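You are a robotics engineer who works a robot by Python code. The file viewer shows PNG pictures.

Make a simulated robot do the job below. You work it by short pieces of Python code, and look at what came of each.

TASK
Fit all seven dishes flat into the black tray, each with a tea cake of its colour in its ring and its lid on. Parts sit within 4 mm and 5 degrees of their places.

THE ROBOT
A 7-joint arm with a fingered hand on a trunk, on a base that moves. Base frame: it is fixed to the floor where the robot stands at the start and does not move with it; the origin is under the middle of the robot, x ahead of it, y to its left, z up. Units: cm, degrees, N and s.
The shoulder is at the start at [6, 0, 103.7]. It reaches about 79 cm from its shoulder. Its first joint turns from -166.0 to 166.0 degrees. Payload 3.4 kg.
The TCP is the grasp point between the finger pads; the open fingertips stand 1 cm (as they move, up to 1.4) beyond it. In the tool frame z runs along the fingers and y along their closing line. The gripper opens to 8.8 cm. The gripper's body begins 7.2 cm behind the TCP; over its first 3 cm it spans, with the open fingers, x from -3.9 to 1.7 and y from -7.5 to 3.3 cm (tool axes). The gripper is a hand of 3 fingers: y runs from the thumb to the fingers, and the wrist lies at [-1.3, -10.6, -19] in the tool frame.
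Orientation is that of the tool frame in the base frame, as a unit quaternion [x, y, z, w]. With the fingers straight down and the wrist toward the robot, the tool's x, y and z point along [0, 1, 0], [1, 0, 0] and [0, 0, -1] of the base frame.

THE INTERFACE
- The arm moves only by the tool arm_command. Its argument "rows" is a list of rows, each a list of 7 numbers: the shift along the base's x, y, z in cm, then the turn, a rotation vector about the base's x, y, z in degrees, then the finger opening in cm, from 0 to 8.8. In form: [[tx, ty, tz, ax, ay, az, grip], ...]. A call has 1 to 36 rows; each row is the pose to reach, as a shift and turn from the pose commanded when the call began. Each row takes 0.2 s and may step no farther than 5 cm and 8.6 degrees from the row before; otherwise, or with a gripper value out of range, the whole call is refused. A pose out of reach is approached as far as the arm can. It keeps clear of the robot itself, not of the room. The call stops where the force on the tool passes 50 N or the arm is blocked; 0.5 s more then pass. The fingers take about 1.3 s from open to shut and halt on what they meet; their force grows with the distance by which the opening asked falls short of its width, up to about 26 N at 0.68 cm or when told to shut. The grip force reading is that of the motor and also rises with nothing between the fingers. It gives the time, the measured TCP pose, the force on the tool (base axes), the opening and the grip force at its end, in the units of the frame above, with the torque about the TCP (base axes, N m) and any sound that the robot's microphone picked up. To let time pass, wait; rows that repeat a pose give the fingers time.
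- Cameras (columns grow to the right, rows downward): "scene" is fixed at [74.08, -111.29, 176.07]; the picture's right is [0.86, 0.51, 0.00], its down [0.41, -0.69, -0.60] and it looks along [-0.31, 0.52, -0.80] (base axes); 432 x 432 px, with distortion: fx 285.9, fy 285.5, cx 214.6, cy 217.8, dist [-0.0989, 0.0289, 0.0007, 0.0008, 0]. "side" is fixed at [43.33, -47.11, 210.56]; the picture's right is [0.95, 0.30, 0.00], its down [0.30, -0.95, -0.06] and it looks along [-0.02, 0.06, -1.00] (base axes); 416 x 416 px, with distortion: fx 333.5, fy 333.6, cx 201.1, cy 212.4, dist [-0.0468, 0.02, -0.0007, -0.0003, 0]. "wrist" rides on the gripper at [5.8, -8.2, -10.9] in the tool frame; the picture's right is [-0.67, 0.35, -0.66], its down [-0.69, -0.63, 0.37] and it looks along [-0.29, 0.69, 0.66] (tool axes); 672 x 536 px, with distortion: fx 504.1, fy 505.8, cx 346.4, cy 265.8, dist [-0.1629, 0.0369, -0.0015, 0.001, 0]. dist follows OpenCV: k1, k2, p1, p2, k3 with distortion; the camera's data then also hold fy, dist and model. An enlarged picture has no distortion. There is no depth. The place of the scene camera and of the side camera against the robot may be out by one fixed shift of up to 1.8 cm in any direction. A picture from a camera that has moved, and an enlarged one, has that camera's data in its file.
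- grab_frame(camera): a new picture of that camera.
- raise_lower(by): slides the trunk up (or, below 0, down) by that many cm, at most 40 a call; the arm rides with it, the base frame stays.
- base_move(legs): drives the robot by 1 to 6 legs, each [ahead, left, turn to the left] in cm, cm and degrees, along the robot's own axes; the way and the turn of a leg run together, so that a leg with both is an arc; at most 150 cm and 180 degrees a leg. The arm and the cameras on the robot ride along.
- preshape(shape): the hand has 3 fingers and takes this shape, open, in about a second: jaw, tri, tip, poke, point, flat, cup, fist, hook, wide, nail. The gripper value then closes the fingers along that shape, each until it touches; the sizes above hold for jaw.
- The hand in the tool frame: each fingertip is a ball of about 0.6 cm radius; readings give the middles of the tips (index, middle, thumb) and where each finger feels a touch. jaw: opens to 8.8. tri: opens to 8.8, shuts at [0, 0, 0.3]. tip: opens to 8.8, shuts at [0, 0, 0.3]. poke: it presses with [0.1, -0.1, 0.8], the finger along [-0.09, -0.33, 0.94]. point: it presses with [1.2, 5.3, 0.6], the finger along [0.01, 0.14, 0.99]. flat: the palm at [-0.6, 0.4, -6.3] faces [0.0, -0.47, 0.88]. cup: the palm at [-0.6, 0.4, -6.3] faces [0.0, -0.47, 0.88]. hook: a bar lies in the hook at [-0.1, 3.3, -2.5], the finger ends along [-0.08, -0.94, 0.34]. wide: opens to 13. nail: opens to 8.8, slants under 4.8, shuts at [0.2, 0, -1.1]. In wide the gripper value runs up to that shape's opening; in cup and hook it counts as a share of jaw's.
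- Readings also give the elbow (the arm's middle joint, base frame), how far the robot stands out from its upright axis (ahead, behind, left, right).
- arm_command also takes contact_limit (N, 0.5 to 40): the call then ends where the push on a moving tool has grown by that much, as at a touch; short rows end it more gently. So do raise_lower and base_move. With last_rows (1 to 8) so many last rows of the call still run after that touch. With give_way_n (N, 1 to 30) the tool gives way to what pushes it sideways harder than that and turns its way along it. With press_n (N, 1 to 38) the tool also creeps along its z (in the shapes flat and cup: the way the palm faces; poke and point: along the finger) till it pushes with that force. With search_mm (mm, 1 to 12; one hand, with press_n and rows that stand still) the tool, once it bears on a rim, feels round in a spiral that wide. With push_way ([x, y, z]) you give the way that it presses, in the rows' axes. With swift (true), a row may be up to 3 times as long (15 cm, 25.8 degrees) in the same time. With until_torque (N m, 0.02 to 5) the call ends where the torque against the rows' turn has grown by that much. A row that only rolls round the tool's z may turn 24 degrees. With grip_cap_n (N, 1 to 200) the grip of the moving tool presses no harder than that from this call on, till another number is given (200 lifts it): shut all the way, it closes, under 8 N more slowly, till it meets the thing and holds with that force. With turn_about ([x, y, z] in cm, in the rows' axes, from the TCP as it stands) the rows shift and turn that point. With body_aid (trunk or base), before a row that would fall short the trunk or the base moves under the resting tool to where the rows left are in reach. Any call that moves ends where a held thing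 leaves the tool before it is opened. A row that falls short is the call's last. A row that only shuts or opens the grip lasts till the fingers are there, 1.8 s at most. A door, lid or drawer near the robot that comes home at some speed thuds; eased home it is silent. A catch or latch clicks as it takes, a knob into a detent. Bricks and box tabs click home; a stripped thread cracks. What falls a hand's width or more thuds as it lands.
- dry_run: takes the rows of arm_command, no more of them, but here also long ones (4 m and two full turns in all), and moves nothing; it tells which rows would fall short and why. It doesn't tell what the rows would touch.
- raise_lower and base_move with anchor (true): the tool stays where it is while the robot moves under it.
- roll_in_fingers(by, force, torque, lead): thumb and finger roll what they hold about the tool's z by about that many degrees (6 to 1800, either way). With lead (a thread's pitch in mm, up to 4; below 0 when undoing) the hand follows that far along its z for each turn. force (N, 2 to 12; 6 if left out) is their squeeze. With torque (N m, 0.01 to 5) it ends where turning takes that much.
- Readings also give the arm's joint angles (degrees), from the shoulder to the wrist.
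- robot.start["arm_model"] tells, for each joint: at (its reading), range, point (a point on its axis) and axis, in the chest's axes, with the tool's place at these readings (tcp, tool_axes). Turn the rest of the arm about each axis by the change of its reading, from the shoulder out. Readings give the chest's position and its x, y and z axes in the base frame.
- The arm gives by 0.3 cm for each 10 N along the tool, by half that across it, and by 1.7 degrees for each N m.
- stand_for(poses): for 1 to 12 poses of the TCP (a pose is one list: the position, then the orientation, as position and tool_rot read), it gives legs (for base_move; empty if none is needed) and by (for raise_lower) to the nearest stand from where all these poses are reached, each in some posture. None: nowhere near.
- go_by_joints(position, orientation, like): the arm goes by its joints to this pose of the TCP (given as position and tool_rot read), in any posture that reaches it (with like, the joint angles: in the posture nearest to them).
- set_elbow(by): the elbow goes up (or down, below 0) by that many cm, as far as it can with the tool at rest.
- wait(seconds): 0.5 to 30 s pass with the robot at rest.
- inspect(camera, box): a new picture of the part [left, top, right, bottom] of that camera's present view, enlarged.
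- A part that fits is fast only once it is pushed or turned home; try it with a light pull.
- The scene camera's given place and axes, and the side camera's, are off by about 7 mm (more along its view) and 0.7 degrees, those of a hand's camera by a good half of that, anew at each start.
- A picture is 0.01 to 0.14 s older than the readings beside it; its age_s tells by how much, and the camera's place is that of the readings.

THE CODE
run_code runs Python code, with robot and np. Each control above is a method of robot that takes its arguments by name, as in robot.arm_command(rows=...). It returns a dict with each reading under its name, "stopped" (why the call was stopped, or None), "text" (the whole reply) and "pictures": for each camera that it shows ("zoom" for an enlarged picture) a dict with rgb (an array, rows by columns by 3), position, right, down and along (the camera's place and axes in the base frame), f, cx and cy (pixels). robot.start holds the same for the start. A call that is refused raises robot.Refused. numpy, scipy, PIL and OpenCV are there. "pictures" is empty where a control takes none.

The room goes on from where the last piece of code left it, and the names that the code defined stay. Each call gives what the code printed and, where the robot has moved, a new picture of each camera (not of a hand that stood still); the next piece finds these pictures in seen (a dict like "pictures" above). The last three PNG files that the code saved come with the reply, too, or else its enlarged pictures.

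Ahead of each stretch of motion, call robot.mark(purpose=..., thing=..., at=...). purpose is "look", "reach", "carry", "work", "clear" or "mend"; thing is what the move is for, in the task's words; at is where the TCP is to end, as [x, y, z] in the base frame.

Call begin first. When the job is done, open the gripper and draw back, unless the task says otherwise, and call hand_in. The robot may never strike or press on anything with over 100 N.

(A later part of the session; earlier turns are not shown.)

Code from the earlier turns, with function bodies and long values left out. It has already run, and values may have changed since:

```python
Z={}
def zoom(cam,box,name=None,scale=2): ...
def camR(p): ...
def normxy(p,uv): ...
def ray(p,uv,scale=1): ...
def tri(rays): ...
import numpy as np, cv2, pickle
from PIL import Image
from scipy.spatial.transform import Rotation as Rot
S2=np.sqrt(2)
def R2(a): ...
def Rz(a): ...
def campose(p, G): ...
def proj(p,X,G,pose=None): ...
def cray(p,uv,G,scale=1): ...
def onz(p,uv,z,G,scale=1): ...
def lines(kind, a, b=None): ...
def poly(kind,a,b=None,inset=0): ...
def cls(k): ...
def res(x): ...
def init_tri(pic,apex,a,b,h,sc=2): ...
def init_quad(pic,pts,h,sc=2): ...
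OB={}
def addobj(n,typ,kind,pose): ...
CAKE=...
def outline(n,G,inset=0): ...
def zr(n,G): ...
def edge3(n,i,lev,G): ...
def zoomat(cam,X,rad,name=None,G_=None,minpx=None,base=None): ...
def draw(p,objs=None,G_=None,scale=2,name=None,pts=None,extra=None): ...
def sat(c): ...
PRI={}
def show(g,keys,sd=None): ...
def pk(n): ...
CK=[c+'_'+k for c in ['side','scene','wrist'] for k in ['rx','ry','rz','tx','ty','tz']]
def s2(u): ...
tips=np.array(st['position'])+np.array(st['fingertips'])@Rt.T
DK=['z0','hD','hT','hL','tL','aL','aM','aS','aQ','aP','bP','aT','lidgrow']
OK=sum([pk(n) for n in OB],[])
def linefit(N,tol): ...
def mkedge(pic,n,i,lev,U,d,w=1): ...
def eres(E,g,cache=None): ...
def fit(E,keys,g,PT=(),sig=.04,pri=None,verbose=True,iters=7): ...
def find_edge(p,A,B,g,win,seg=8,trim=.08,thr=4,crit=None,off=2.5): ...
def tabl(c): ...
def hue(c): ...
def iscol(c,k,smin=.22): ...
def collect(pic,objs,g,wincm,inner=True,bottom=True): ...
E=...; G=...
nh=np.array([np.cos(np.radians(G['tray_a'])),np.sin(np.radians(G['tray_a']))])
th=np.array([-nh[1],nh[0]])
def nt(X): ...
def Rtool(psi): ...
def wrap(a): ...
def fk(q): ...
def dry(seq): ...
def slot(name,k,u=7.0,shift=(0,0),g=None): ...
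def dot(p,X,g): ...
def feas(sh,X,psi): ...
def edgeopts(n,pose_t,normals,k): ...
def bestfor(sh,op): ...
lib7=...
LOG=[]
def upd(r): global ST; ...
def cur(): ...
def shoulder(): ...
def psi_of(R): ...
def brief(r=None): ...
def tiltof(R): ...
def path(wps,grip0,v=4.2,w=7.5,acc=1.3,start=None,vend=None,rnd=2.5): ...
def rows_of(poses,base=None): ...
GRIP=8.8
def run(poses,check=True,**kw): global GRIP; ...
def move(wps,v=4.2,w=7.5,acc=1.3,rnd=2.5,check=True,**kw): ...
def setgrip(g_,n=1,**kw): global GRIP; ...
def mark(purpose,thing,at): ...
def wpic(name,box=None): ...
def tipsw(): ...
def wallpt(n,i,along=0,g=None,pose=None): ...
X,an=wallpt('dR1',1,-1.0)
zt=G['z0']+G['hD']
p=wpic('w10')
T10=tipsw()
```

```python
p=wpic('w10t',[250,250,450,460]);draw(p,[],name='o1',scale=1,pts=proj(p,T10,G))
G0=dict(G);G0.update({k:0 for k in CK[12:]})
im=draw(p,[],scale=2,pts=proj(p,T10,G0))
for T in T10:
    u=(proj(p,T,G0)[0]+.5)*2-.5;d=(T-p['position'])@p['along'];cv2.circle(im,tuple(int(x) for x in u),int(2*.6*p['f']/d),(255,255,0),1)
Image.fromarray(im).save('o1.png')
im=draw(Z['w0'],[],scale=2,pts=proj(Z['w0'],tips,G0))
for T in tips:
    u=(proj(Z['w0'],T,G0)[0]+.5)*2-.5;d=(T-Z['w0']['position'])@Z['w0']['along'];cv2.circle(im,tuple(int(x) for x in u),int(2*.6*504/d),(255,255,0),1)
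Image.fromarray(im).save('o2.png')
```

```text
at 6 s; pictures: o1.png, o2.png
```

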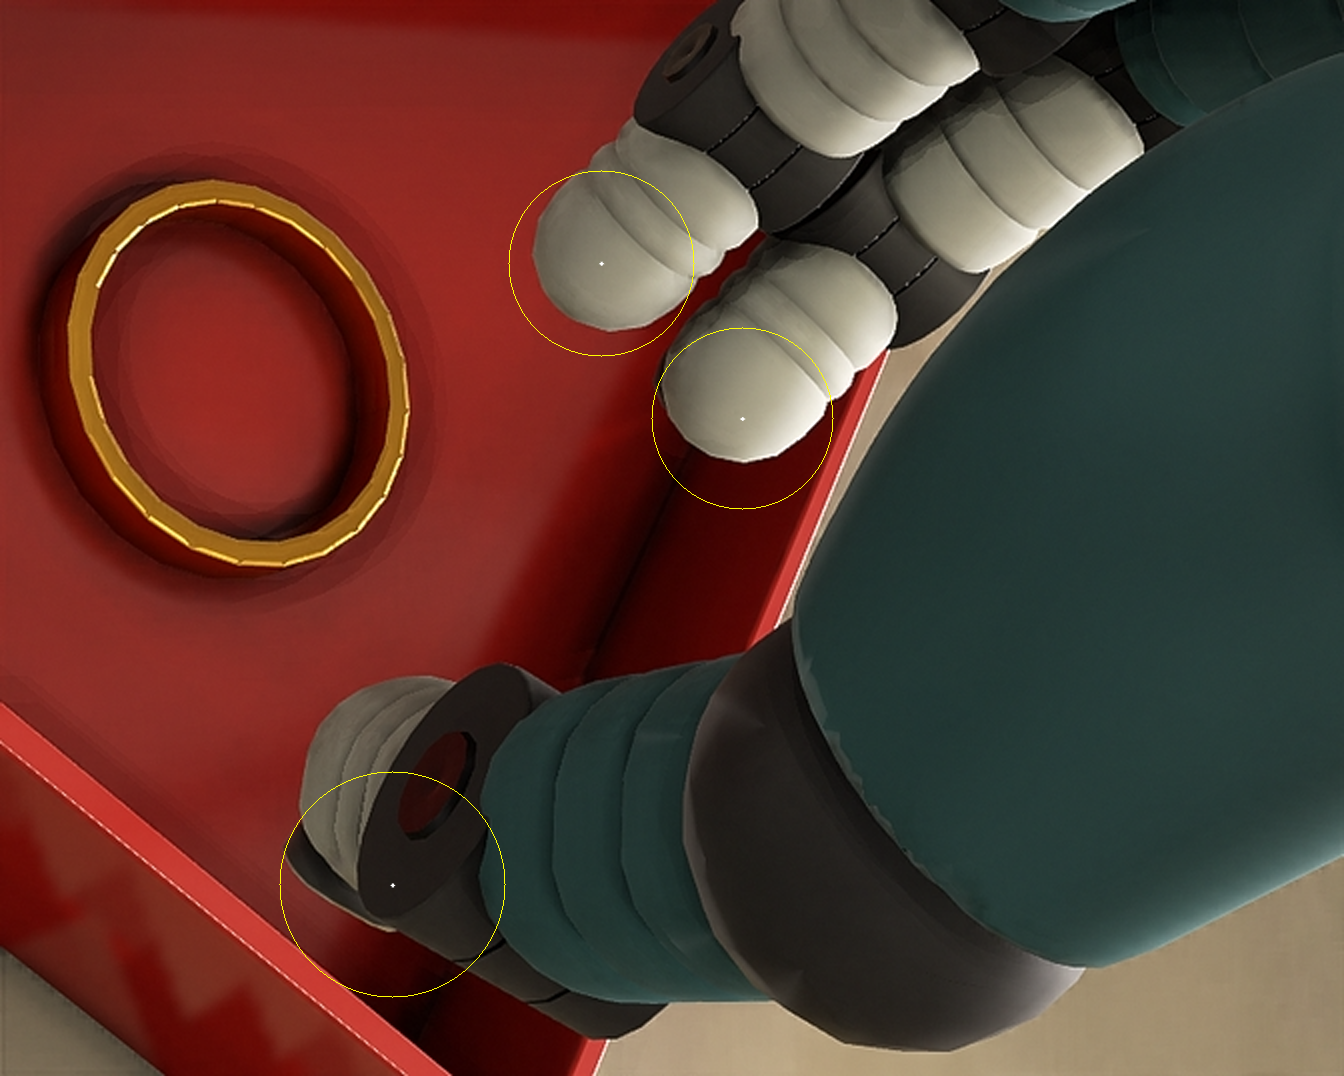

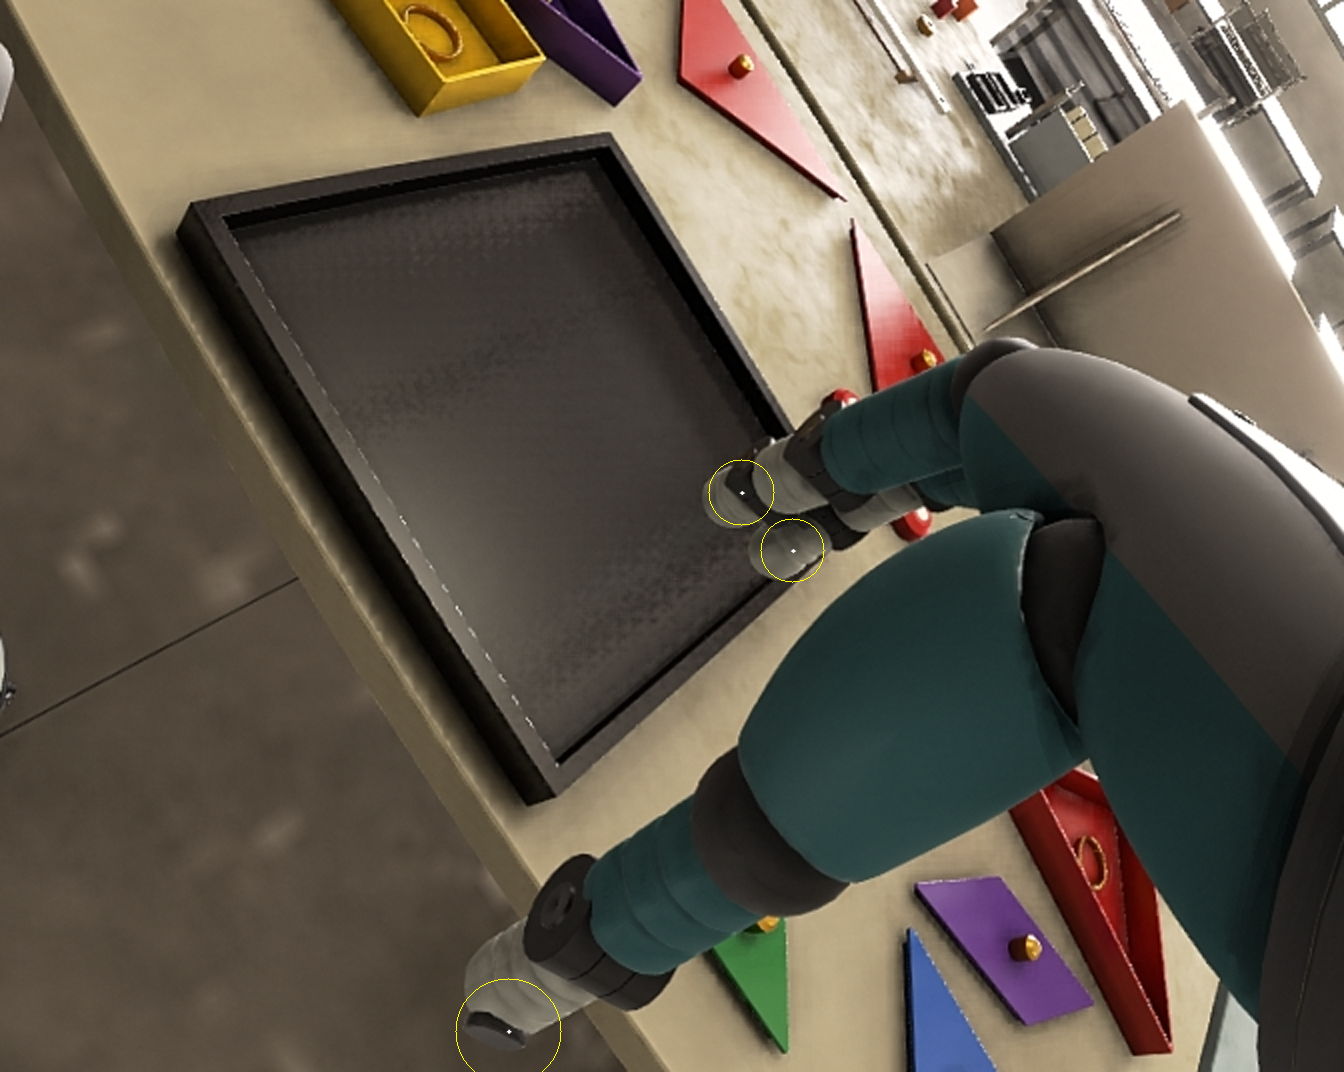

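```python
lib8=r'''
def campose(p,G):
    if '_R' not in p:
        R=np.array([p['right'],p['down'],p['along']],float);U,_,Vt=np.linalg.svd(R);p['_R']=U@Vt
    R=p['_R'];c=np.array([G[p['cam']+'_'+k] for k in ['rx','ry','rz','tx','ty','tz']])
    o=np.array(p['position'],float)+R.T@c[3:]
    R=cv2.Rodrigues(np.radians(c[:3]))[0]@R
    s_=p.get('stop')
    if s_ and s_+'_dx' in G:
        o=o+[G[s_+'_dx'],G[s_+'_dy'],G[s_+'_dz']];R=R@cv2.Rodrigues(np.radians([G[s_+'_ax'],G[s_+'_ay'],G[s_+'_az']]))[0].T
    return R,o
def sk(s_):return [s_+'_'+k for k in ['dx','dy','dz','ax','ay','az']]
def newstop(s_):
    for j,k in enumerate(sk(s_)):G[k]=0.;PRI[k]=(0,.07 if j<3 else .06)
    return s_
def sd3(h,s_):return np.array([h[k] for k in sk(s_)[:3]])
'''
open('lib8.py','w').write(lib8);exec(lib8)
src=open('lib4.py').read()
src=src.replace("elif '_' in k:dep[k]=[j for j,e in enumerate(E) if e['n']==a]","elif '_' in k:dep[k]=[j for j,e in enumerate(E) if e['n']==a or Z[e['pic']].get('stop')==a]")
src=src.replace("ck=(p['cam'],tuple(p['position']))","ck=(p['cam'],p.get('stop'),tuple(p['position']))")
i0=src.index('def eres');exec(src[i0:]);open('lib9.py','w').write(src[i0:])
newstop('p0');newstop('p10')
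for k in ['w0','wA','wB','wC','w1','w2','w3','w4']:Z[k]['stop']='p0'
wpic('w10a',[0,150,260,360]);wpic('w10b',[130,300,400,515]);wpic('w10c',[200,150,420,325]);wpic('w10d',[470,390,650,535])
for k in ['w10','w10t','w10a','w10b','w10c','w10d']:Z[k]['stop']='p10'
def tp(X,s_):return lambda h:X+sd3(h,s_)
def mkpt(pic,u,X,s_,sg):return (pic,s2(u),tp(X,s_),sg,float(np.linalg.norm(X-Z[pic]['position'])))
PT=[mkpt('cH',(455,655),tips[2],'p0',.2),mkpt('cH',(661,761),tips[1],'p0',.2),mkpt('sH',(716,519),tips[0],'p0',.3),
 mkpt('w0',(735,497),tips[0],'p0',.15),mkpt('w0',(783,548),tips[1],'p0',.15),mkpt('w0',(513,990),tips[2],'p0',.15),
 mkpt('w10t',(615,250),T10[0],'p10',.12),mkpt('w10t',(747,380),T10[1],'p10',.12),mkpt('w10t',(395,800),T10[2],'p10',.2),
 mkpt('sc_h10',(372,505),T10[2],'p10',.15),mkpt('sc_h10',(461,484),T10[0],'p10',.15),mkpt('sc_h10',(472,506),T10[1],'p10',.15),
 mkpt('si_h10',(484,470),T10[1],'p10',.15),mkpt('si_h10',(350,498),T10[2],'p10',.25)]
SK=sk('p0')+sk('p10')
E0=E
G,sd=fit(E0,CK+DK+OK+SK,G,PT)
v10={'w10a':['dR1'],'w10b':['dR1'],'w10c':['dR1'],'w10d':['dG1']}
for w in [.3,.1]:
    E10=sum([collect(p,o,G,w,inner=False) for p,o in v10.items()],[])
    G,sd=fit(E0+E10,CK+DK+OK+SK,G,PT)
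show(G,CK,sd);show(G,DK,sd);show(G,SK);show(G,pk('dR1')+pk('tray'),sd)
draw(Z['w10'],name='o1')
draw(Z['w10b'],name='o2',pts=[u for e in E10 if e['pic']=='w10b' for u in e['U']])
for e,v in zip(E10,eres(E10,G)):print(e['pic'],e['n'],e['i'],e['lev'],len(e['U']),v)
```

```text
edges 171 med|r| 0.013 p90 0.035 pts [ 0.2 -0.4 -0.4 -0.5 -1.1 -0.8  0.4 -0.2  0.4  0.2  0.7 -0.6 -0.7 -0.1 -0.8  0.7  0.4  0.3 -0.3 -1.3 -0.   0.3 -0.2  0.2]
edges 178 med|r| 0.013 p90 0.039 pts [ 0.3 -0.4 -0.4 -0.6 -1.  -0.7  0.6 -0.5  0.6 -0.1  1.  -1.  -0.5 -0.4 -0.6  0.4  0.5  0.  -0.5 -1.3 -0.3  0.3 -0.4  0.2]
edges 178 med|r| 0.013 p90 0.039 pts [ 0.3 -0.4 -0.4 -0.6 -1.  -0.7  0.6 -0.5  0.6 -0.1  1.  -1.  -0.5 -0.4 -0.6  0.4  0.5  0.  -0.5 -1.3 -0.3  0.3 -0.4  0.2]
side_rx -0.32(0.08); side_ry 0.27(0.09); side_rz 0.19(0.09); side_tx -0.08(0.22); side_ty 0.29(0.21); side_tz 1.77(0.20); scene_rx 0.95(0.04); scene_ry -0.12(0.07); scene_rz 0.83(0.08); scene_tx 0.77(0.23); scene_ty 0.28(0.14); scene_tz 2.86(0.24); wrist_rx 0.01(0.09); wrist_ry 0.25(0.08); wrist_rz 0.28(0.08); wrist_tx 0.06(0.06); wrist_ty 0.04(0.06); wrist_tz -1.35(0.08)
z0 79.96(0.09); hD 3.09(0.03); hT 2.53(0.04); hL 0.78(0.03); aL 5.74(0.01); aM 4.03(0.01); aS 2.84(0.01); aQ 4.89(0.01); aP 3.43(0.02); bP 4.88(0.02); aT 15.03(0.03); lidgrow -0.05(0.01); wD 0.29(0.01)
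p0_dx -0.02; p0_dy 0.02; p0_dz 0.01; p0_ax 0.03; p0_ay 0.01; p0_az -0.03; p10_dx 0.02; p10_dy -0.02; p10_dz 0.01; p10_ax -0.03; p10_ay -0.02; p10_az 0.04
dR1_x 55.60(0.09); dR1_y 17.23(0.09); dR1_a -184.04(0.15); tray_x 31.90(0.09); tray_y -34.75(0.09); tray_a -17.98(0.11)
w10a dR1 0 1 7 [0.04 0.01]
w10a dR1 1 0 14 [-0.01 -0.01]
w10b dR1 1 0 20 [-0.02 -0.02]
w10b dR1 2 1 7 [ 0. -0.]
w10c dR1 0 1 15 [ 0.   -0.02]
w10d dG1 0 1 15 [-0.09 -0.09]
w10d dG1 1 0 20 [-0.03 -0.03]
at 6 s; pictures: o1.png, o2.png
```

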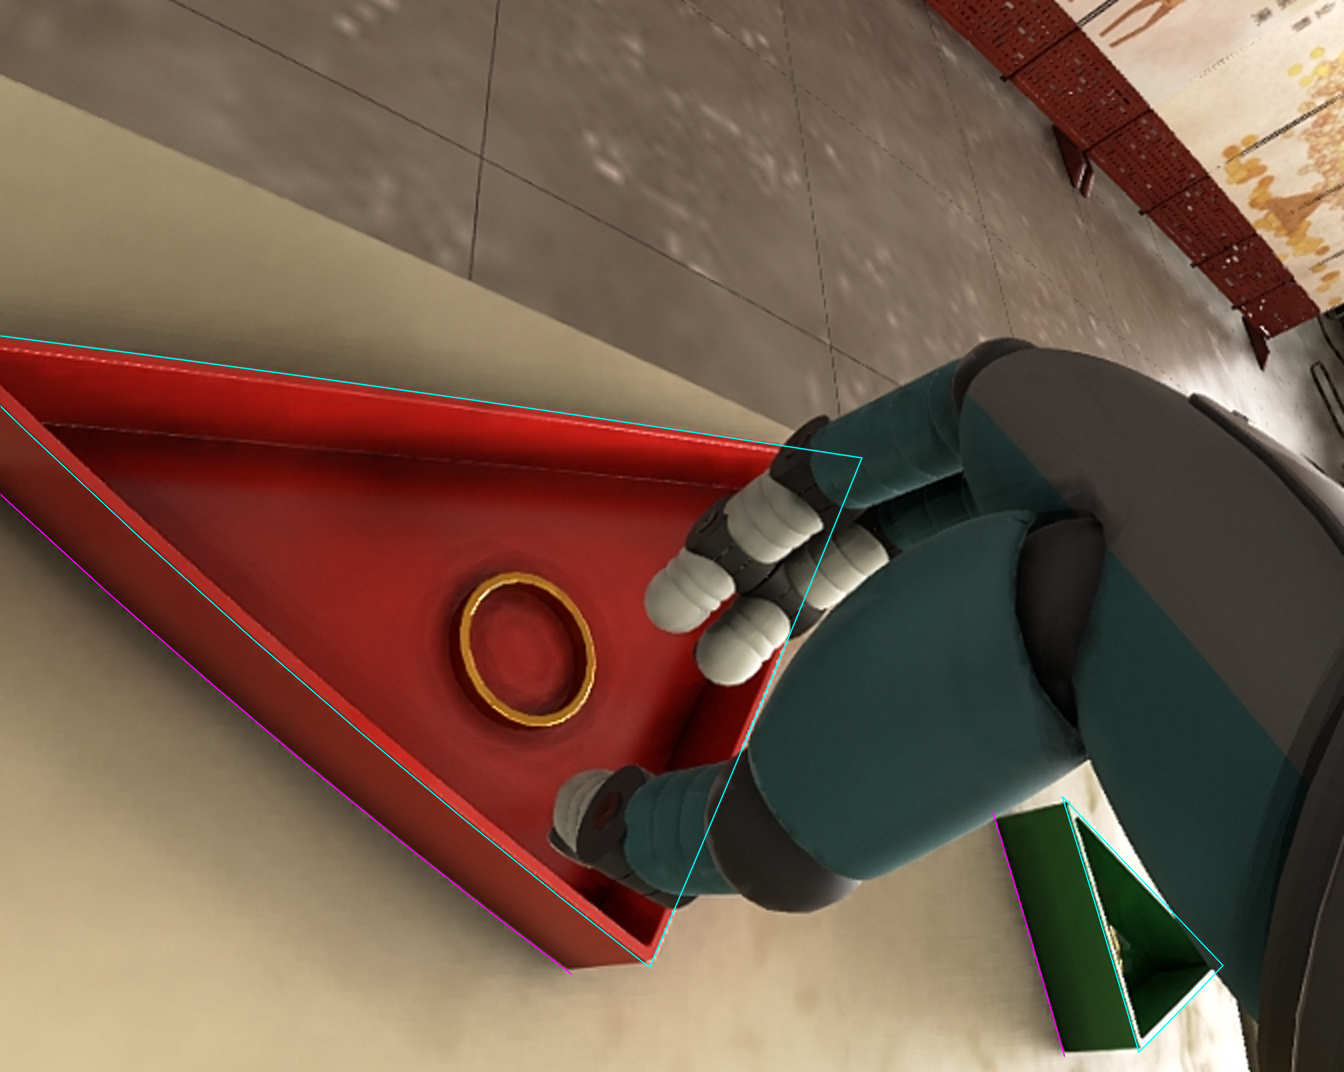

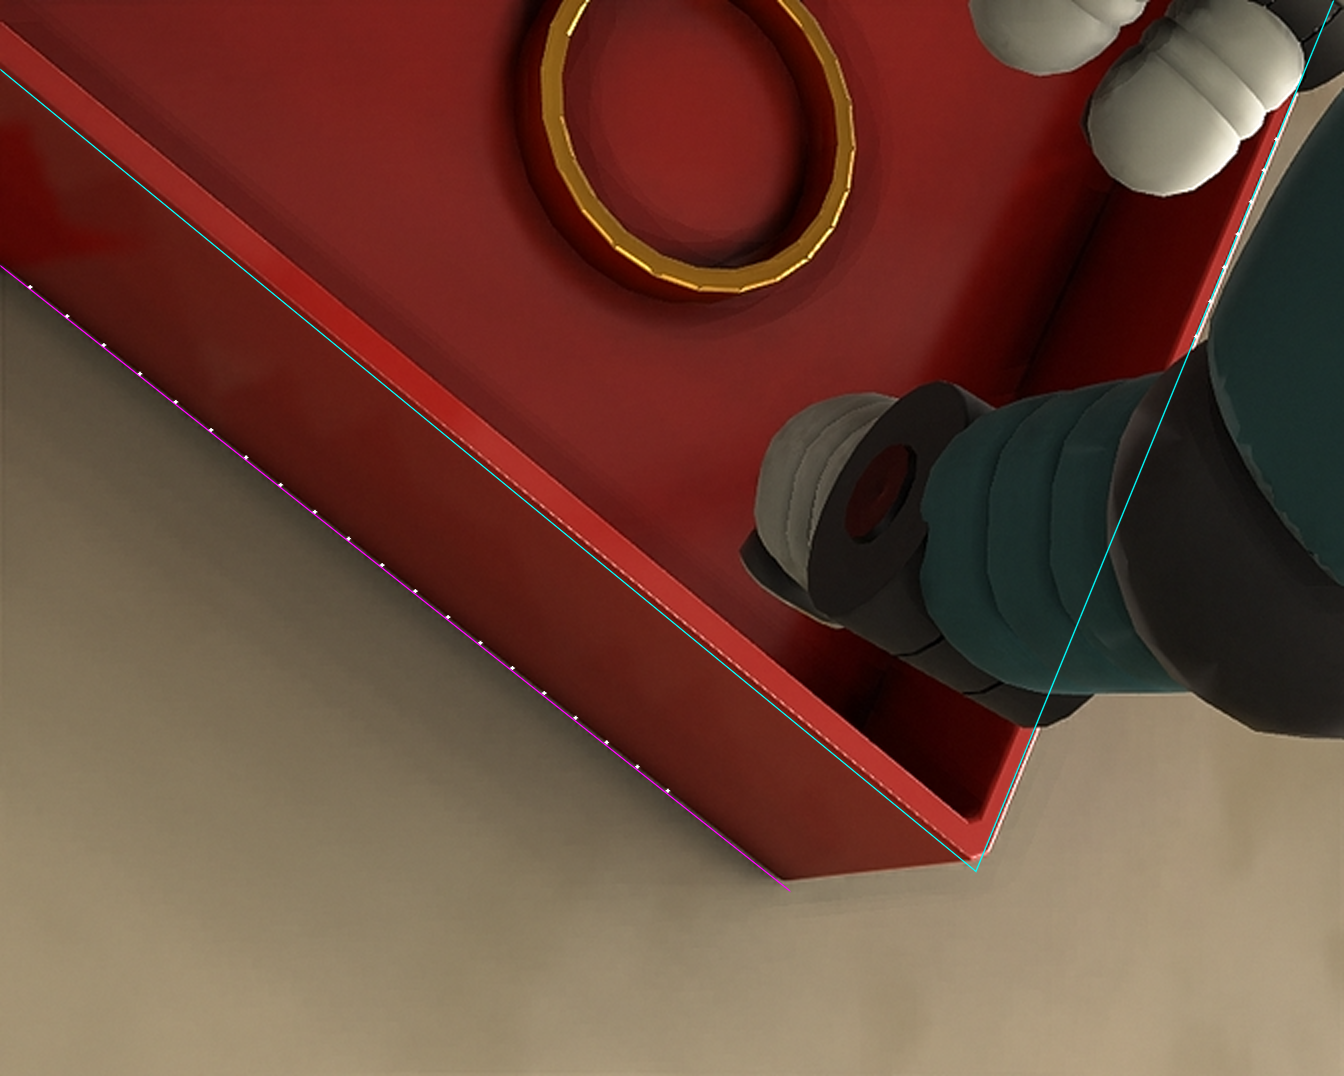

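```python
for c,t in dict(side=2.5,scene=2.5,wrist=1.0).items():PRI[c+'_tz']=(0,t)
def collectw(pic,objs,g,wincm,off=3):
    """close wrist views: outer rim edge (all sides), inner rim edge on the near side, bottom edge on the near side"""
    p=Z[pic];R,o=campose(p,g);E=[]
    for n in objs:
        V=outline(n,g);k=n[1];typ=OB[n][0]
        for i in range(len(V)):
            A,B=edge3(n,i,1,g);e=B-A;nn=np.array([e[1],-e[0],0]);nn/=np.linalg.norm(nn);front=(o-(A+B)/2)@nn>0
            if typ=='tray':
                todo=[(0 if front else 1,1,lambda a,b:tabl(b) and b.mean()>1.6*a.mean()),(2,.7,lambda a,b:b.mean()>1.25*a.mean() and sat(b)<.3 and b.mean()<110)]
            else:
                cr=lambda a,b:iscol(a,k,.15) and not iscol(b,k,.3) and (tabl(b) or sat(b)<.3)
                if typ=='lid':todo=[(1,1,lambda a,b:iscol(a,k) and a.mean()>1.2*b.mean())] if front else [(1,1,cr)]
                elif front:todo=[(0,1,cr),(1,.8,lambda a,b:iscol(a,k) and iscol(b,k) and a.mean()>1.15*b.mean()),(3,.8,lambda a,b:iscol(b,k) and b.mean()>1.15*a.mean())]
                else:todo=[(1,1,cr)]
            for lev,w,cr in todo:
                A,B=edge3(n,i,lev,g);d=abs(((A+B)/2-o)@R[2]);win=max(1.5,wincm*p['f']/d)
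                U=[f[0] for f in find_edge(p,A,B,g,win,crit=cr,off=off,trim=.04)]
                if len(U)>=5:
                    e=mkedge(pic,n,i,lev,U,d,w)
                    if len(e['U'])>=5:E.append(e)
    return E
for w in [.25,.1]:
    E10=sum([collectw(p,o,G,w) for p,o in v10.items()],[])
    G,sd=fit(E0+E10,CK+DK+OK+SK,G,PT)
show(G,CK,sd);show(G,DK,sd);show(G,SK);show(G,pk('dR1')+pk('tray'),sd)
for p in ['w10a','w10b']:draw(Z[p],name='o'+p,pts=[u for e in E10 if e['pic']==p for u in e['U']])
for e,v in zip(E10,eres(E10,G)):print(e['pic'],e['n'],e['i'],e['lev'],len(e['U']),v)
```

```text
edges 183 med|r| 0.013 p90 0.036 pts [ 0.7  0.3  0.   0.1 -0.7 -0.4  0.6 -0.3  0.6  0.   1.3 -1.3 -0.4 -0.4 -0.6  0.3  0.6 -0.1 -0.4 -1.3 -0.2  0.4 -0.4  0.3]
edges 183 med|r| 0.013 p90 0.037 pts [ 0.7  0.3  0.   0.1 -0.7 -0.4  0.6 -0.3  0.6  0.   1.3 -1.3 -0.5 -0.4 -0.7  0.3  0.6 -0.1 -0.4 -1.3 -0.2  0.4 -0.4  0.3]
side_rx -0.24(0.08); side_ry 0.23(0.09); side_rz 0.15(0.09); side_tx -0.24(0.22); side_ty 0.11(0.20); side_tz 1.63(0.20); scene_rx 0.98(0.04); scene_ry -0.14(0.07); scene_rz 0.79(0.07); scene_tx 0.64(0.23); scene_ty 0.17(0.14); scene_tz 2.71(0.24); wrist_rx 0.10(0.09); wrist_ry 0.19(0.07); wrist_rz 0.20(0.08); wrist_tx 0.04(0.06); wrist_ty -0.00(0.05); wrist_tz -1.50(0.08)
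z0 79.98(0.09); hD 3.10(0.03); hT 2.53(0.04); hL 0.78(0.03); aL 5.75(0.01); aM 4.04(0.01); aS 2.84(0.01); aQ 4.89(0.01); aP 3.43(0.02); bP 4.89(0.02); aT 15.05(0.03); lidgrow -0.04(0.01); wD 0.29(0.01)
p0_dx -0.02; p0_dy 0.01; p0_dz -0.03; p0_ax 0.03; p0_ay 0.02; p0_az 0.02; p10_dx 0.02; p10_dy -0.01; p10_dz 0.03; p10_ax -0.02; p10_ay -0.03; p10_az -0.02
dR1_x 55.60(0.09); dR1_y 17.22(0.09); dR1_a -184.06(0.14); tray_x 31.84(0.09); tray_y -34.75(0.09); tray_a -18.04(0.11)
w10a dR1 0 1 18 [0.01 0.01]
w10a dR1 1 0 16 [0.01 0.02]
w10a dR1 1 1 20 [-0.03 -0.02]
w10a dR1 1 3 20 [-0.01  0.  ]
w10b dR1 1 0 20 [0.02 0.02]
w10b dR1 1 1 20 [-0.02 -0.  ]
w10b dR1 1 3 20 [-0.    0.01]
w10b dR1 2 1 8 [0.01 0.01]
w10c dR1 0 1 18 [0. 0.]
w10d dG1 0 1 8 [-0.09 -0.08]
w10d dG1 1 0 20 [-0.05 -0.04]
w10d dG1 2 1 18 [-0.04 -0.02]
at 6 s; pictures: ow10a.png, ow10b.png
```

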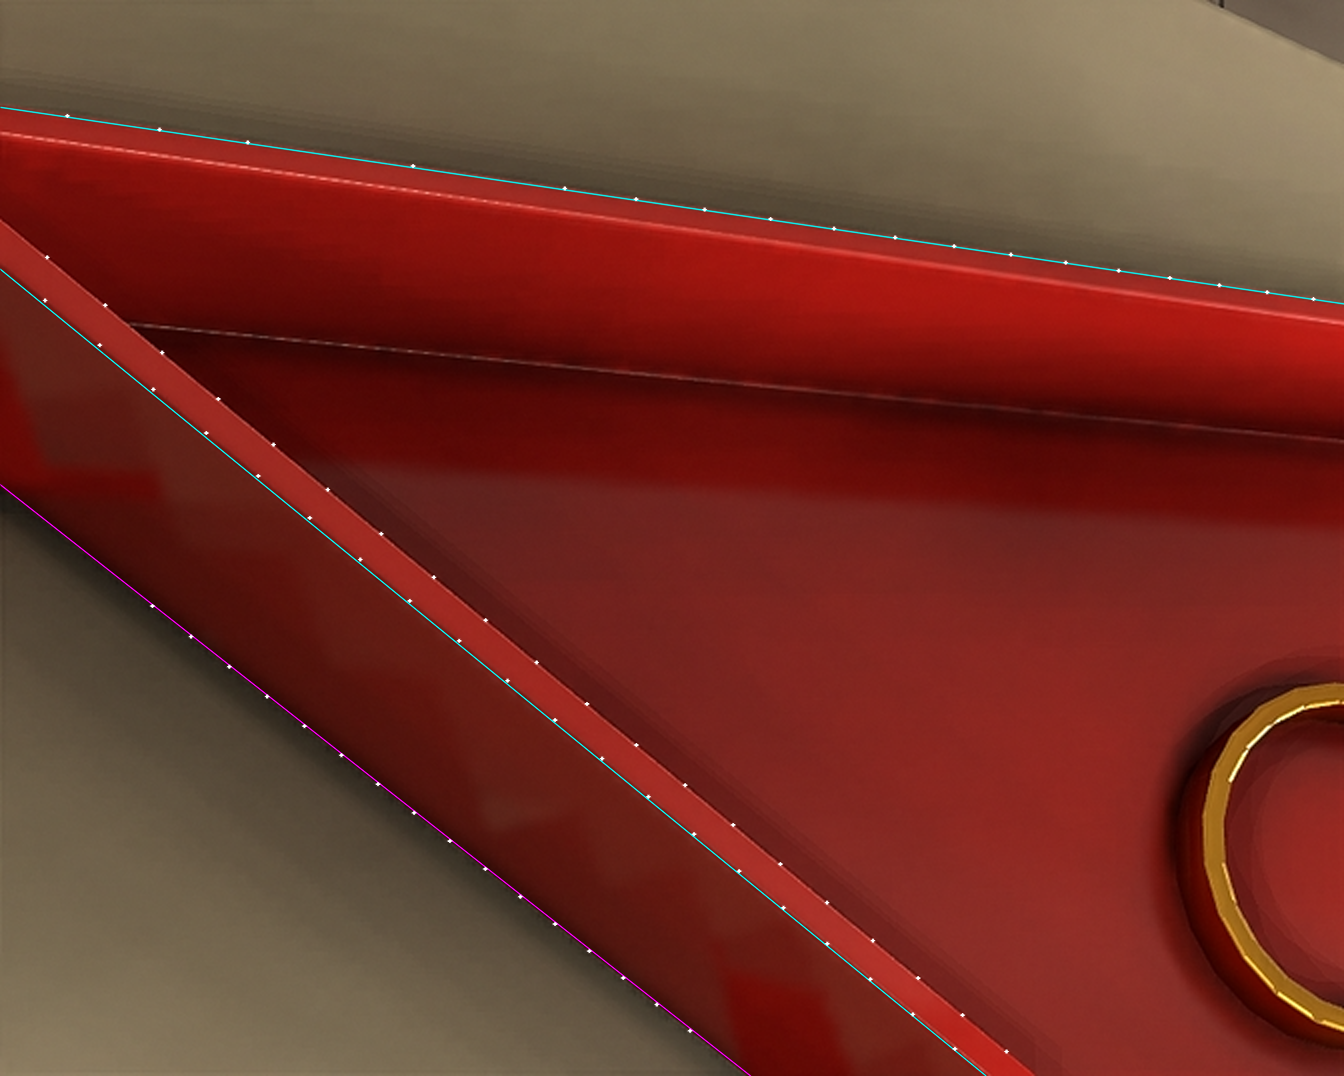

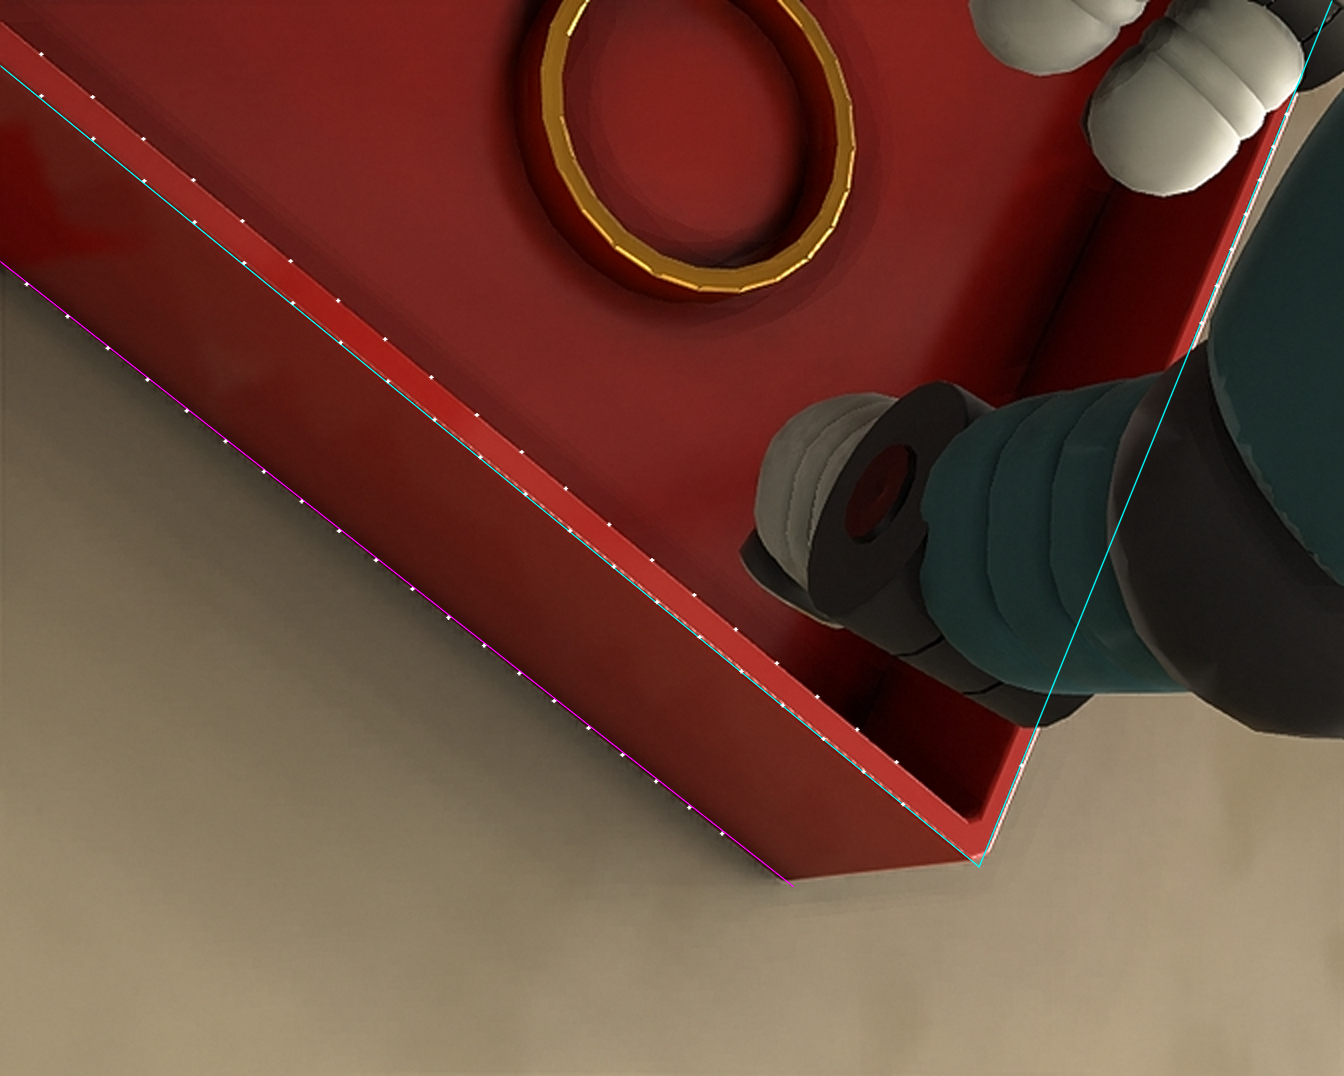

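```python
def recake():
    for k in CAKE:
        X,e=tri([cray(Z[c+k],Z[c+k]['dot'],G) for c in ['si_','sc_']]);G[k+'_x'],G[k+'_y']=map(float,X[:2])
recake()
X,an=wallpt('dR1',1,-1.0);zt=G['z0']+G['hD'];print(X,an)
r=move([dict(p=np.r_[X,zt+2.0],psi=an+180,tilt=[0,0,0],grip=2.2),dict(p=np.r_[X,zt-1.0],v=1.5)],v=2.5)
r=setgrip(0,2)
```

```text
[50.71 14.3 ] -139.06415236571925
t 7.2 pos [50.82, 14.15, 82.12] psi 40.71 zaxis [-0.  -0.1] F [0.5, 0.1, -0.7] T [0.02, 0.02, -0.03] grip 2.02 0.1 stop None
  q [-154.5, -40.1, -139.5, 110.9, -18.8, 6.5, -21.8] tips [[0.47, 1.75, 0.39], [-0.89, 1.69, 0.37], [-0.02, -1.74, 0.29]] chest [0.03, -0.03, 103.64]
   {'touch': [[1.18, 2.99, -1.09], None, None], "joints allow a turn about the tool's z of": [0.0, -100.0]}
t 9.3 pos [50.81, 14.19, 82.09] psi 40.71 zaxis [-0.  -0.1] F [0.2, 0.3, 0.2] T [0.02, 0.0, 0.01] grip 0.02 26.5 stop None
  q [-154.5, -40.1, -139.5, 111.0, -18.8, 6.5, -21.8] tips [[0.49, 0.25, 0.44], [-1.08, 0.36, 0.15], [0.0, -0.61, 0.2]] chest [0.03, -0.02, 103.64]
   {'mean force': [-0.04, 0.03, -0.17], 'touch': [[0.4, 0.16, 0.39], [-1.06, 0.22, 0.16], [0.0, -0.22, 0.25]], "joints allow a turn about the tool's z of": [0.0, -100.0]}
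at 9 s; pictures: scene, wrist, side
```

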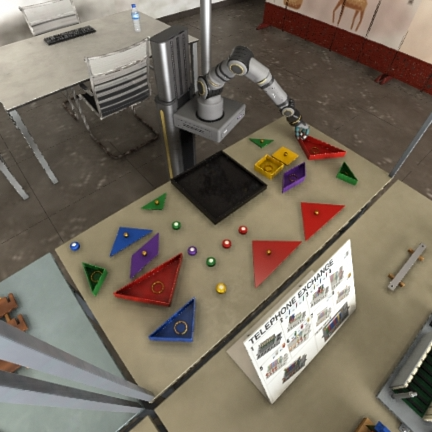

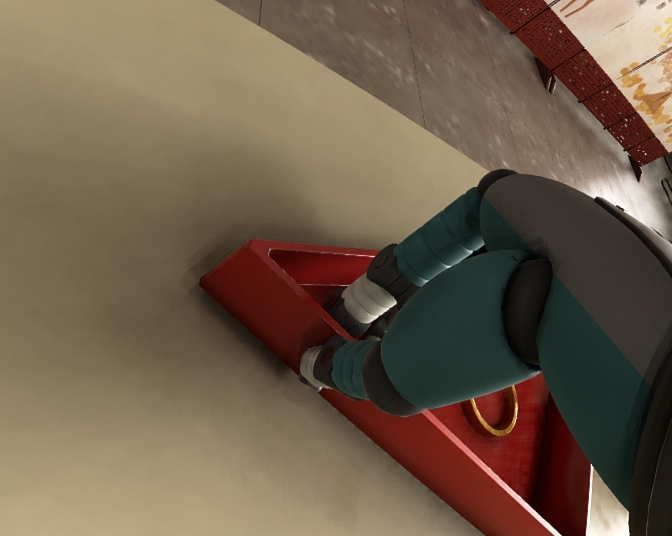

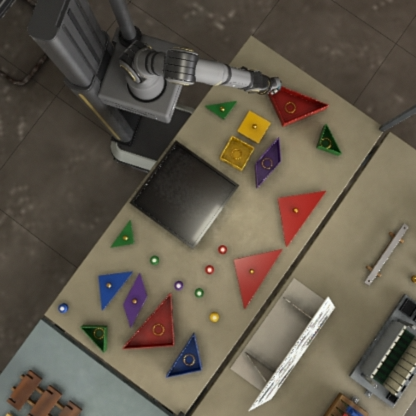

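```python
sv=ST;ST=LOG[1]
print(np.array(rows_of(path([dict(p=np.r_[X,zt+2.0],psi=an+180,tilt=[0,0,0],grip=2.2),dict(p=np.r_[X,zt-1.0],v=1.5)],3.0,v=2.5))))
ST=sv
print(LOG[2]['text'])
p=zoomat('side',[61,9,82],17,'t1');q=zoomat('scene',[61,9,82],17,'t2')
draw(p,name='o1');draw(q,name='o2')
```

```text
[[-0.09  0.02 -0.76  0.02 -0.01  0.04  2.88]
 [-0.29  0.08 -2.49  0.05 -0.03  0.12  2.59]
 [-0.49  0.14 -4.5   0.09 -0.04  0.2   2.3 ]
 [-0.56  0.15 -5.85  0.1  -0.05  0.22  2.2 ]
 [-0.56  0.15 -7.15  0.1  -0.05  0.22  2.2 ]
 [-0.56  0.15 -7.82  0.1  -0.05  0.22  2.2 ]]
t: 7.2
position: [50.82, 14.15, 82.12]
tool_rot: [0.417, 0.909, -0.001, 0.0]
force: [0.5, 0.1, -0.7]
ft_torque: [0.02, 0.02, -0.03]
grip_width: 2.02
grasp_force: 0.1
shape: jaw
fingertips: [[0.47, 1.75, 0.39], [-0.89, 1.69, 0.37], [-0.02, -1.74, 0.29]]
touch: [[1.18, 2.99, -1.09], -, -]
joint angles: [-154.5, -40.1, -139.5, 110.9, -18.8, 6.5, -21.8]
elbow: [23.8, -6.03, 122.02]
joints allow a turn about the tool's z of: [0.0, -100.0]
trunk travel left (down, up): [-51.0, 8.0]
robot x, y, heading: [0.08, 0.32, 0.2]
stands out: [55.6, 24.5, 23.7, 23.7]
chest position: [0.03, -0.03, 103.64]
chest axes: [[1.0, 0.0, 0.0001], [0.0, 1.0, -0.0005], [-0.0001, 0.0005, 1.0]]
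at 9 s; pictures: o1.png, o2.png
```

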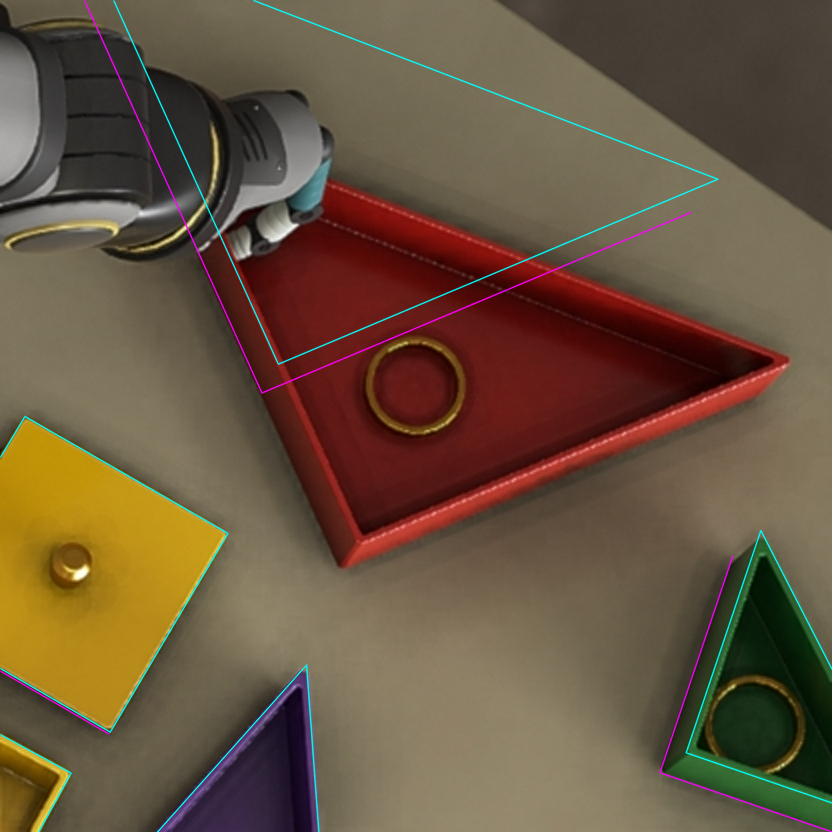

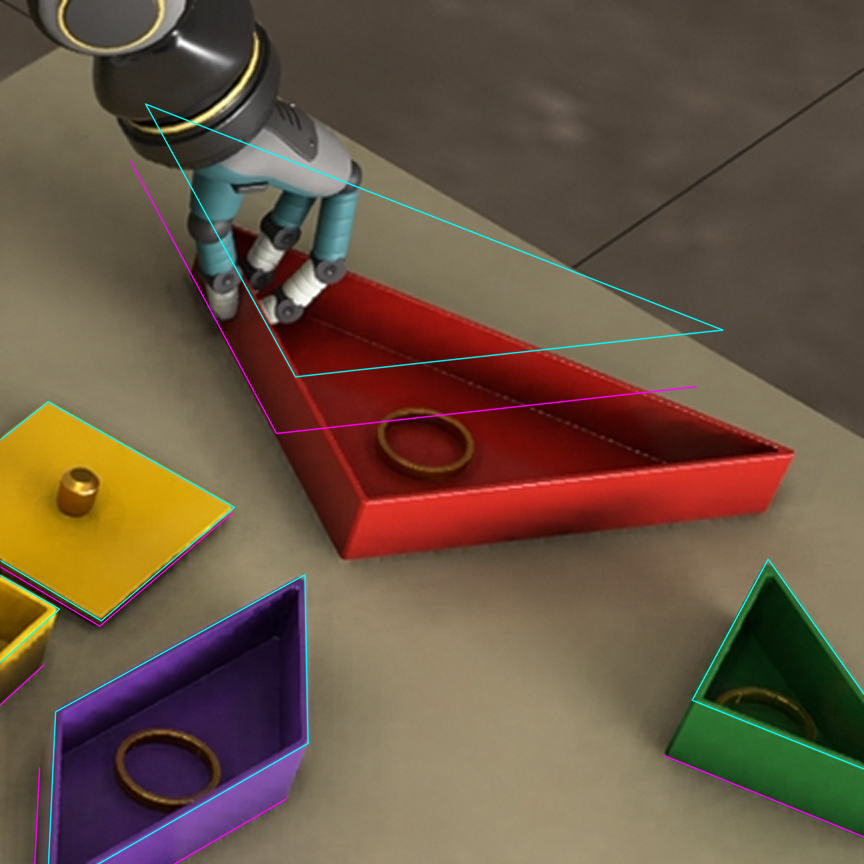

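```python
lib10=r'''
def opose(n,g):
    R=cv2.Rodrigues(np.radians([g.get(n+'_rx',0.),g.get(n+'_ry',0.),0.]))[0]
    a=np.radians(g[n+'_a']);R=R@np.array([[np.cos(a),-np.sin(a),0],[np.sin(a),np.cos(a),0],[0,0,1]])
    return R,np.array([g[n+'_x'],g[n+'_y'],g['z0']+g.get(n+'_z',0.)])
def setpose(n,R,t,g):
    z=R[:,2];ax=np.cross([0,0,1],z);s_=np.linalg.norm(ax);rv=ax/s_*np.arcsin(s_) if s_>1e-9 else np.zeros(3)
    Y=cv2.Rodrigues(rv)[0].T@R
    g.update({n+'_x':t[0],n+'_y':t[1],n+'_z':t[2]-g['z0'],n+'_a':np.degrees(np.arctan2(Y[1,0],Y[0,0])),n+'_rx':np.degrees(rv[0]),n+'_ry':np.degrees(rv[1])})
def verts(n,lev,g):
    typ,kind=OB[n];ins=g['wT'] if lev==2 else (g['wD'] if lev==3 else 0)
    V=poly(kind,g['a'+kind],g.get('b'+kind),ins-(g['lidgrow'] if typ=='lid' else 0))
    z={'dish':(0,g['hD']),'tray':(0,g['hT']),'lid':(g['hL']-g['tL'],g['hL'])}[typ][min(lev,1)]
    R,t=opose(n,g);return np.c_[V,np.full(len(V),z)]@R.T+t
def edge3(n,i,lev,g):
    V=verts(n,lev,g);return V[i],V[(i+1)%len(V)]
def eres(E,g,cache=None):
    cache={} if cache is None else cache;out=np.zeros((len(E),2))
    for k,e in enumerate(E):
        p=Z[e['pic']];ck=(p['cam'],p.get('stop'),tuple(p['position']))
        if ck not in cache:cache[ck]=campose(p,g)
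        R,o=cache[ck];key=(e['n'],e['lev'])
        if key not in cache:cache[key]=verts(e['n'],e['lev'],g)
        V=cache[key];a=R@(V[e['i']]-o);b=R@(V[(e['i']+1)%len(V)]-o)
        l0=a[1]*b[2]-a[2]*b[1];l1=a[2]*b[0]-a[0]*b[2];l2=a[0]*b[1]-a[1]*b[0]
        out[k]=(e['N'][:,0]*l0+e['N'][:,1]*l1+l2)/np.hypot(l0,l1)*e['d']
    return out
def pk6(n):return [n+'_'+k for k in ['x','y','a','z','rx','ry']]
NOW={n:n for n in OB};CNT=[0]
def fork(base,pose=None,z=None):
    """a new state of a part; older states stay for the calibration"""
    old=NOW[base];CNT[0]+=1;n=base+'v%d'%CNT[0];OB[n]=OB[old]
    for a,b in zip(pk6(n),pk6(old)):G[a]=G.get(b,0.)
    if pose is not None:
        for a,v in zip(pk6(n),list(pose)+[0,0,0]):G[a]=float(v)
    if z is not None:G[n+'_z']=z
    NOW[base]=n;return n
def pose3(base):return np.array([G[k] for k in pk(NOW.get(base,base))])
def live():return list(NOW.values())
def snap(n,tag=None,cams=('side','scene'),rad=None):
    V=verts(n,1,G);c=(V.max(0)+V.min(0))/2;r_=rad or np.linalg.norm((V-c)[:,:2],axis=1).max()+1.5;CNT[0]+=1;out=[]
    for cam in cams:
        nm='%s_%s_%d'%(cam[:2],n,CNT[0]);zoomat(cam,c,r_,nm);out.append(nm)
    return out
def track(n,pics,keys=None,wins=(.4,.15),pri=None,extra=(),verbose=True,**kw):
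    global G
    keys=keys or pk(n)
    for w in wins:
        E=sum([(collectw(p,[n],G,w) if Z[p]['cam']=='wrist' else collect(p,[n],G,w,**kw)) for p in pics],[])+list(extra)
        g,sd=fit(E,keys,G,pri=pri,verbose=False,sig=max(.04,w/4),iters=4);G.update(g)
    if verbose:
        r=np.abs(eres(E,G));print(n,'edges',len(E),'med %.3f max %.3f'%(np.median(r),r.max()),end=' | ');show(G,keys,sd)
    return E
def over(pic,E=(),name='o1',objs=None,scale=2,**kw):
    draw(Z[pic],objs if objs is not None else live(),name=name,scale=scale,pts=[u for e in E if e['pic']==pic for u in e['U']],**kw)
'''
open('lib10.py','w').write(lib10);exec(lib10)
n=fork('dR1',[55.6+5.3,17.22-5.9,-184.1])
A=onz(Z['t1'],(363,542),83.1,G,2);B=onz(Z['t1'],(789,358),83.1,G,2);print(A,B)
a=np.degrees(np.arctan2(*(B-A)[1::-1]))-45-180;c=A[:2]-R2(a)@[0,G['aL']*S2];G[n+'_x'],G[n+'_y'],G[n+'_a']=c[0],c[1],a
E=track(n,['t1','t2'])
X,an=wallpt(n,1,-1.0);print(X,an,cur()[0])
over('t1',E)
```

```text
[60.47  3.06 83.1 ] [74.75 15.65 83.1 ]
dR1v1 edges 12 med 0.021 max 0.107 | dR1v1_x 60.95(0.03); dR1v1_y 10.92(0.02); dR1v1_a -184.13(0.15)
[56.06  8.02] -139.1307782558372 [50.81 14.19 82.09]
at 9 s; pictures: o1.png
```

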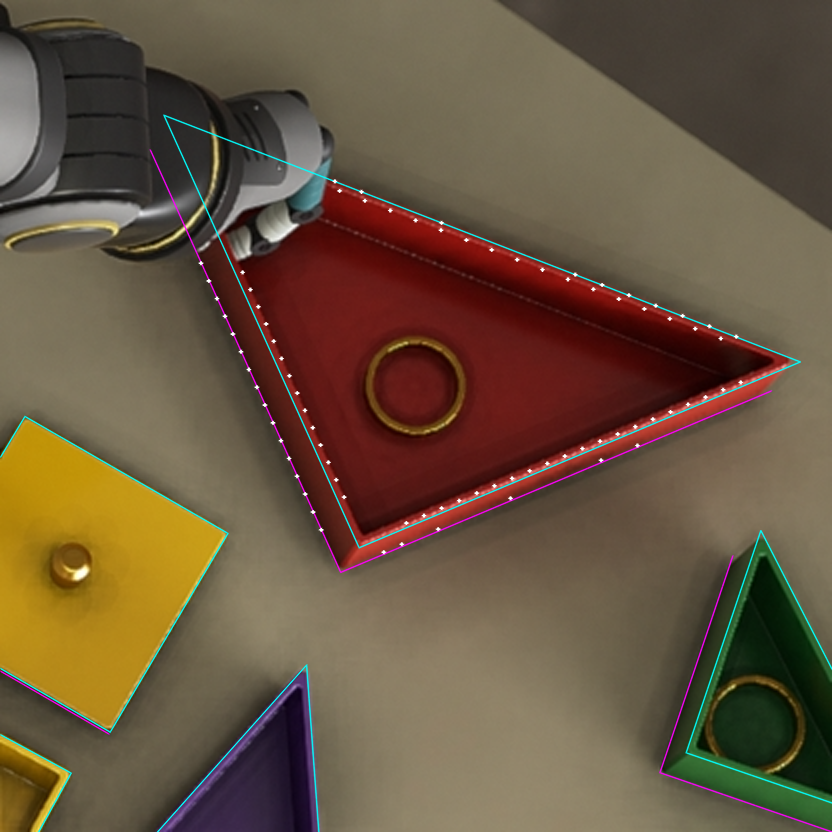

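```python
def dryp(wps,start=None):
    ps=path(wps,GRIP,start=start);idx=sorted(set(np.linspace(0,len(ps)-1,min(len(ps),36)).round().astype(int)))
    return robot.dry_run(rows=rows_of([ps[i] for i in idx]))['text'].split('\nfingertips')[0]
Xt,at_=wallpt(n,1,-1.0,pose=slot('L2',0));print(Xt,at_)
print(dryp([dict(p=np.r_[X,82.1],psi=an+180),dict(p=np.r_[X,90]),dict(p=np.r_[Xt,90],psi=at_+180,arc=.5),dict(p=np.r_[Xt,82.6])]))
mark('mend','large red dish',np.r_[X,82.1])
setgrip(1.5)
r=move([dict(p=np.r_[X,82.1],psi=an+180,tilt=[0,0,0],grip=1.8)],v=2)
pics=snap(n);E=track(n,pics);over(pics[1],E)
```

```text
[ 28.93 -28.6 ] 206.9627601416986
every row is in reach
t 10.7 pos [50.84, 14.05, 82.21] psi 40.71 zaxis [-0.  -0.1] F [0.3, -0.2, 0.4] T [0.0, 0.0, 0.01] grip 1.34 0.0 stop None
  q [-154.4, -40.1, -139.4, 110.8, -18.8, 6.7, -21.8] tips [[0.54, 1.31, 0.44], [-0.95, 1.35, 0.34], [0.04, -1.47, 0.32]] chest [0.03, -0.03, 103.64]
   {'mean force': [-0.15, -0.1, -0.35], "joints allow a turn about the tool's z of": [0.0, -100.0]}
t 12.7 pos [56.13, 8.04, 81.97] psi 41.07 zaxis [0.  0.1] F [-0.3, -0.7, 0.0] T [0.01, -0.02, 0.01] grip 1.53 0.1 stop None
  q [-144.3, -51.6, -133.4, 97.1, -22.4, 17.0, -31.7] tips [[0.51, 1.38, 0.41], [-1.03, 1.57, 0.42], [0.0, -1.58, 0.26]] chest [0.04, -0.04, 103.64]
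   {"joints allow a turn about the tool's z of": [10.0, -80.0]}
dR1v1 edges 12 med 0.020 max 0.110 | dR1v1_x 60.98(0.03); dR1v1_y 10.88(0.02); dR1v1_a -183.92(0.12)
at 13 s; pictures: scene, wrist, side, o1.png
```

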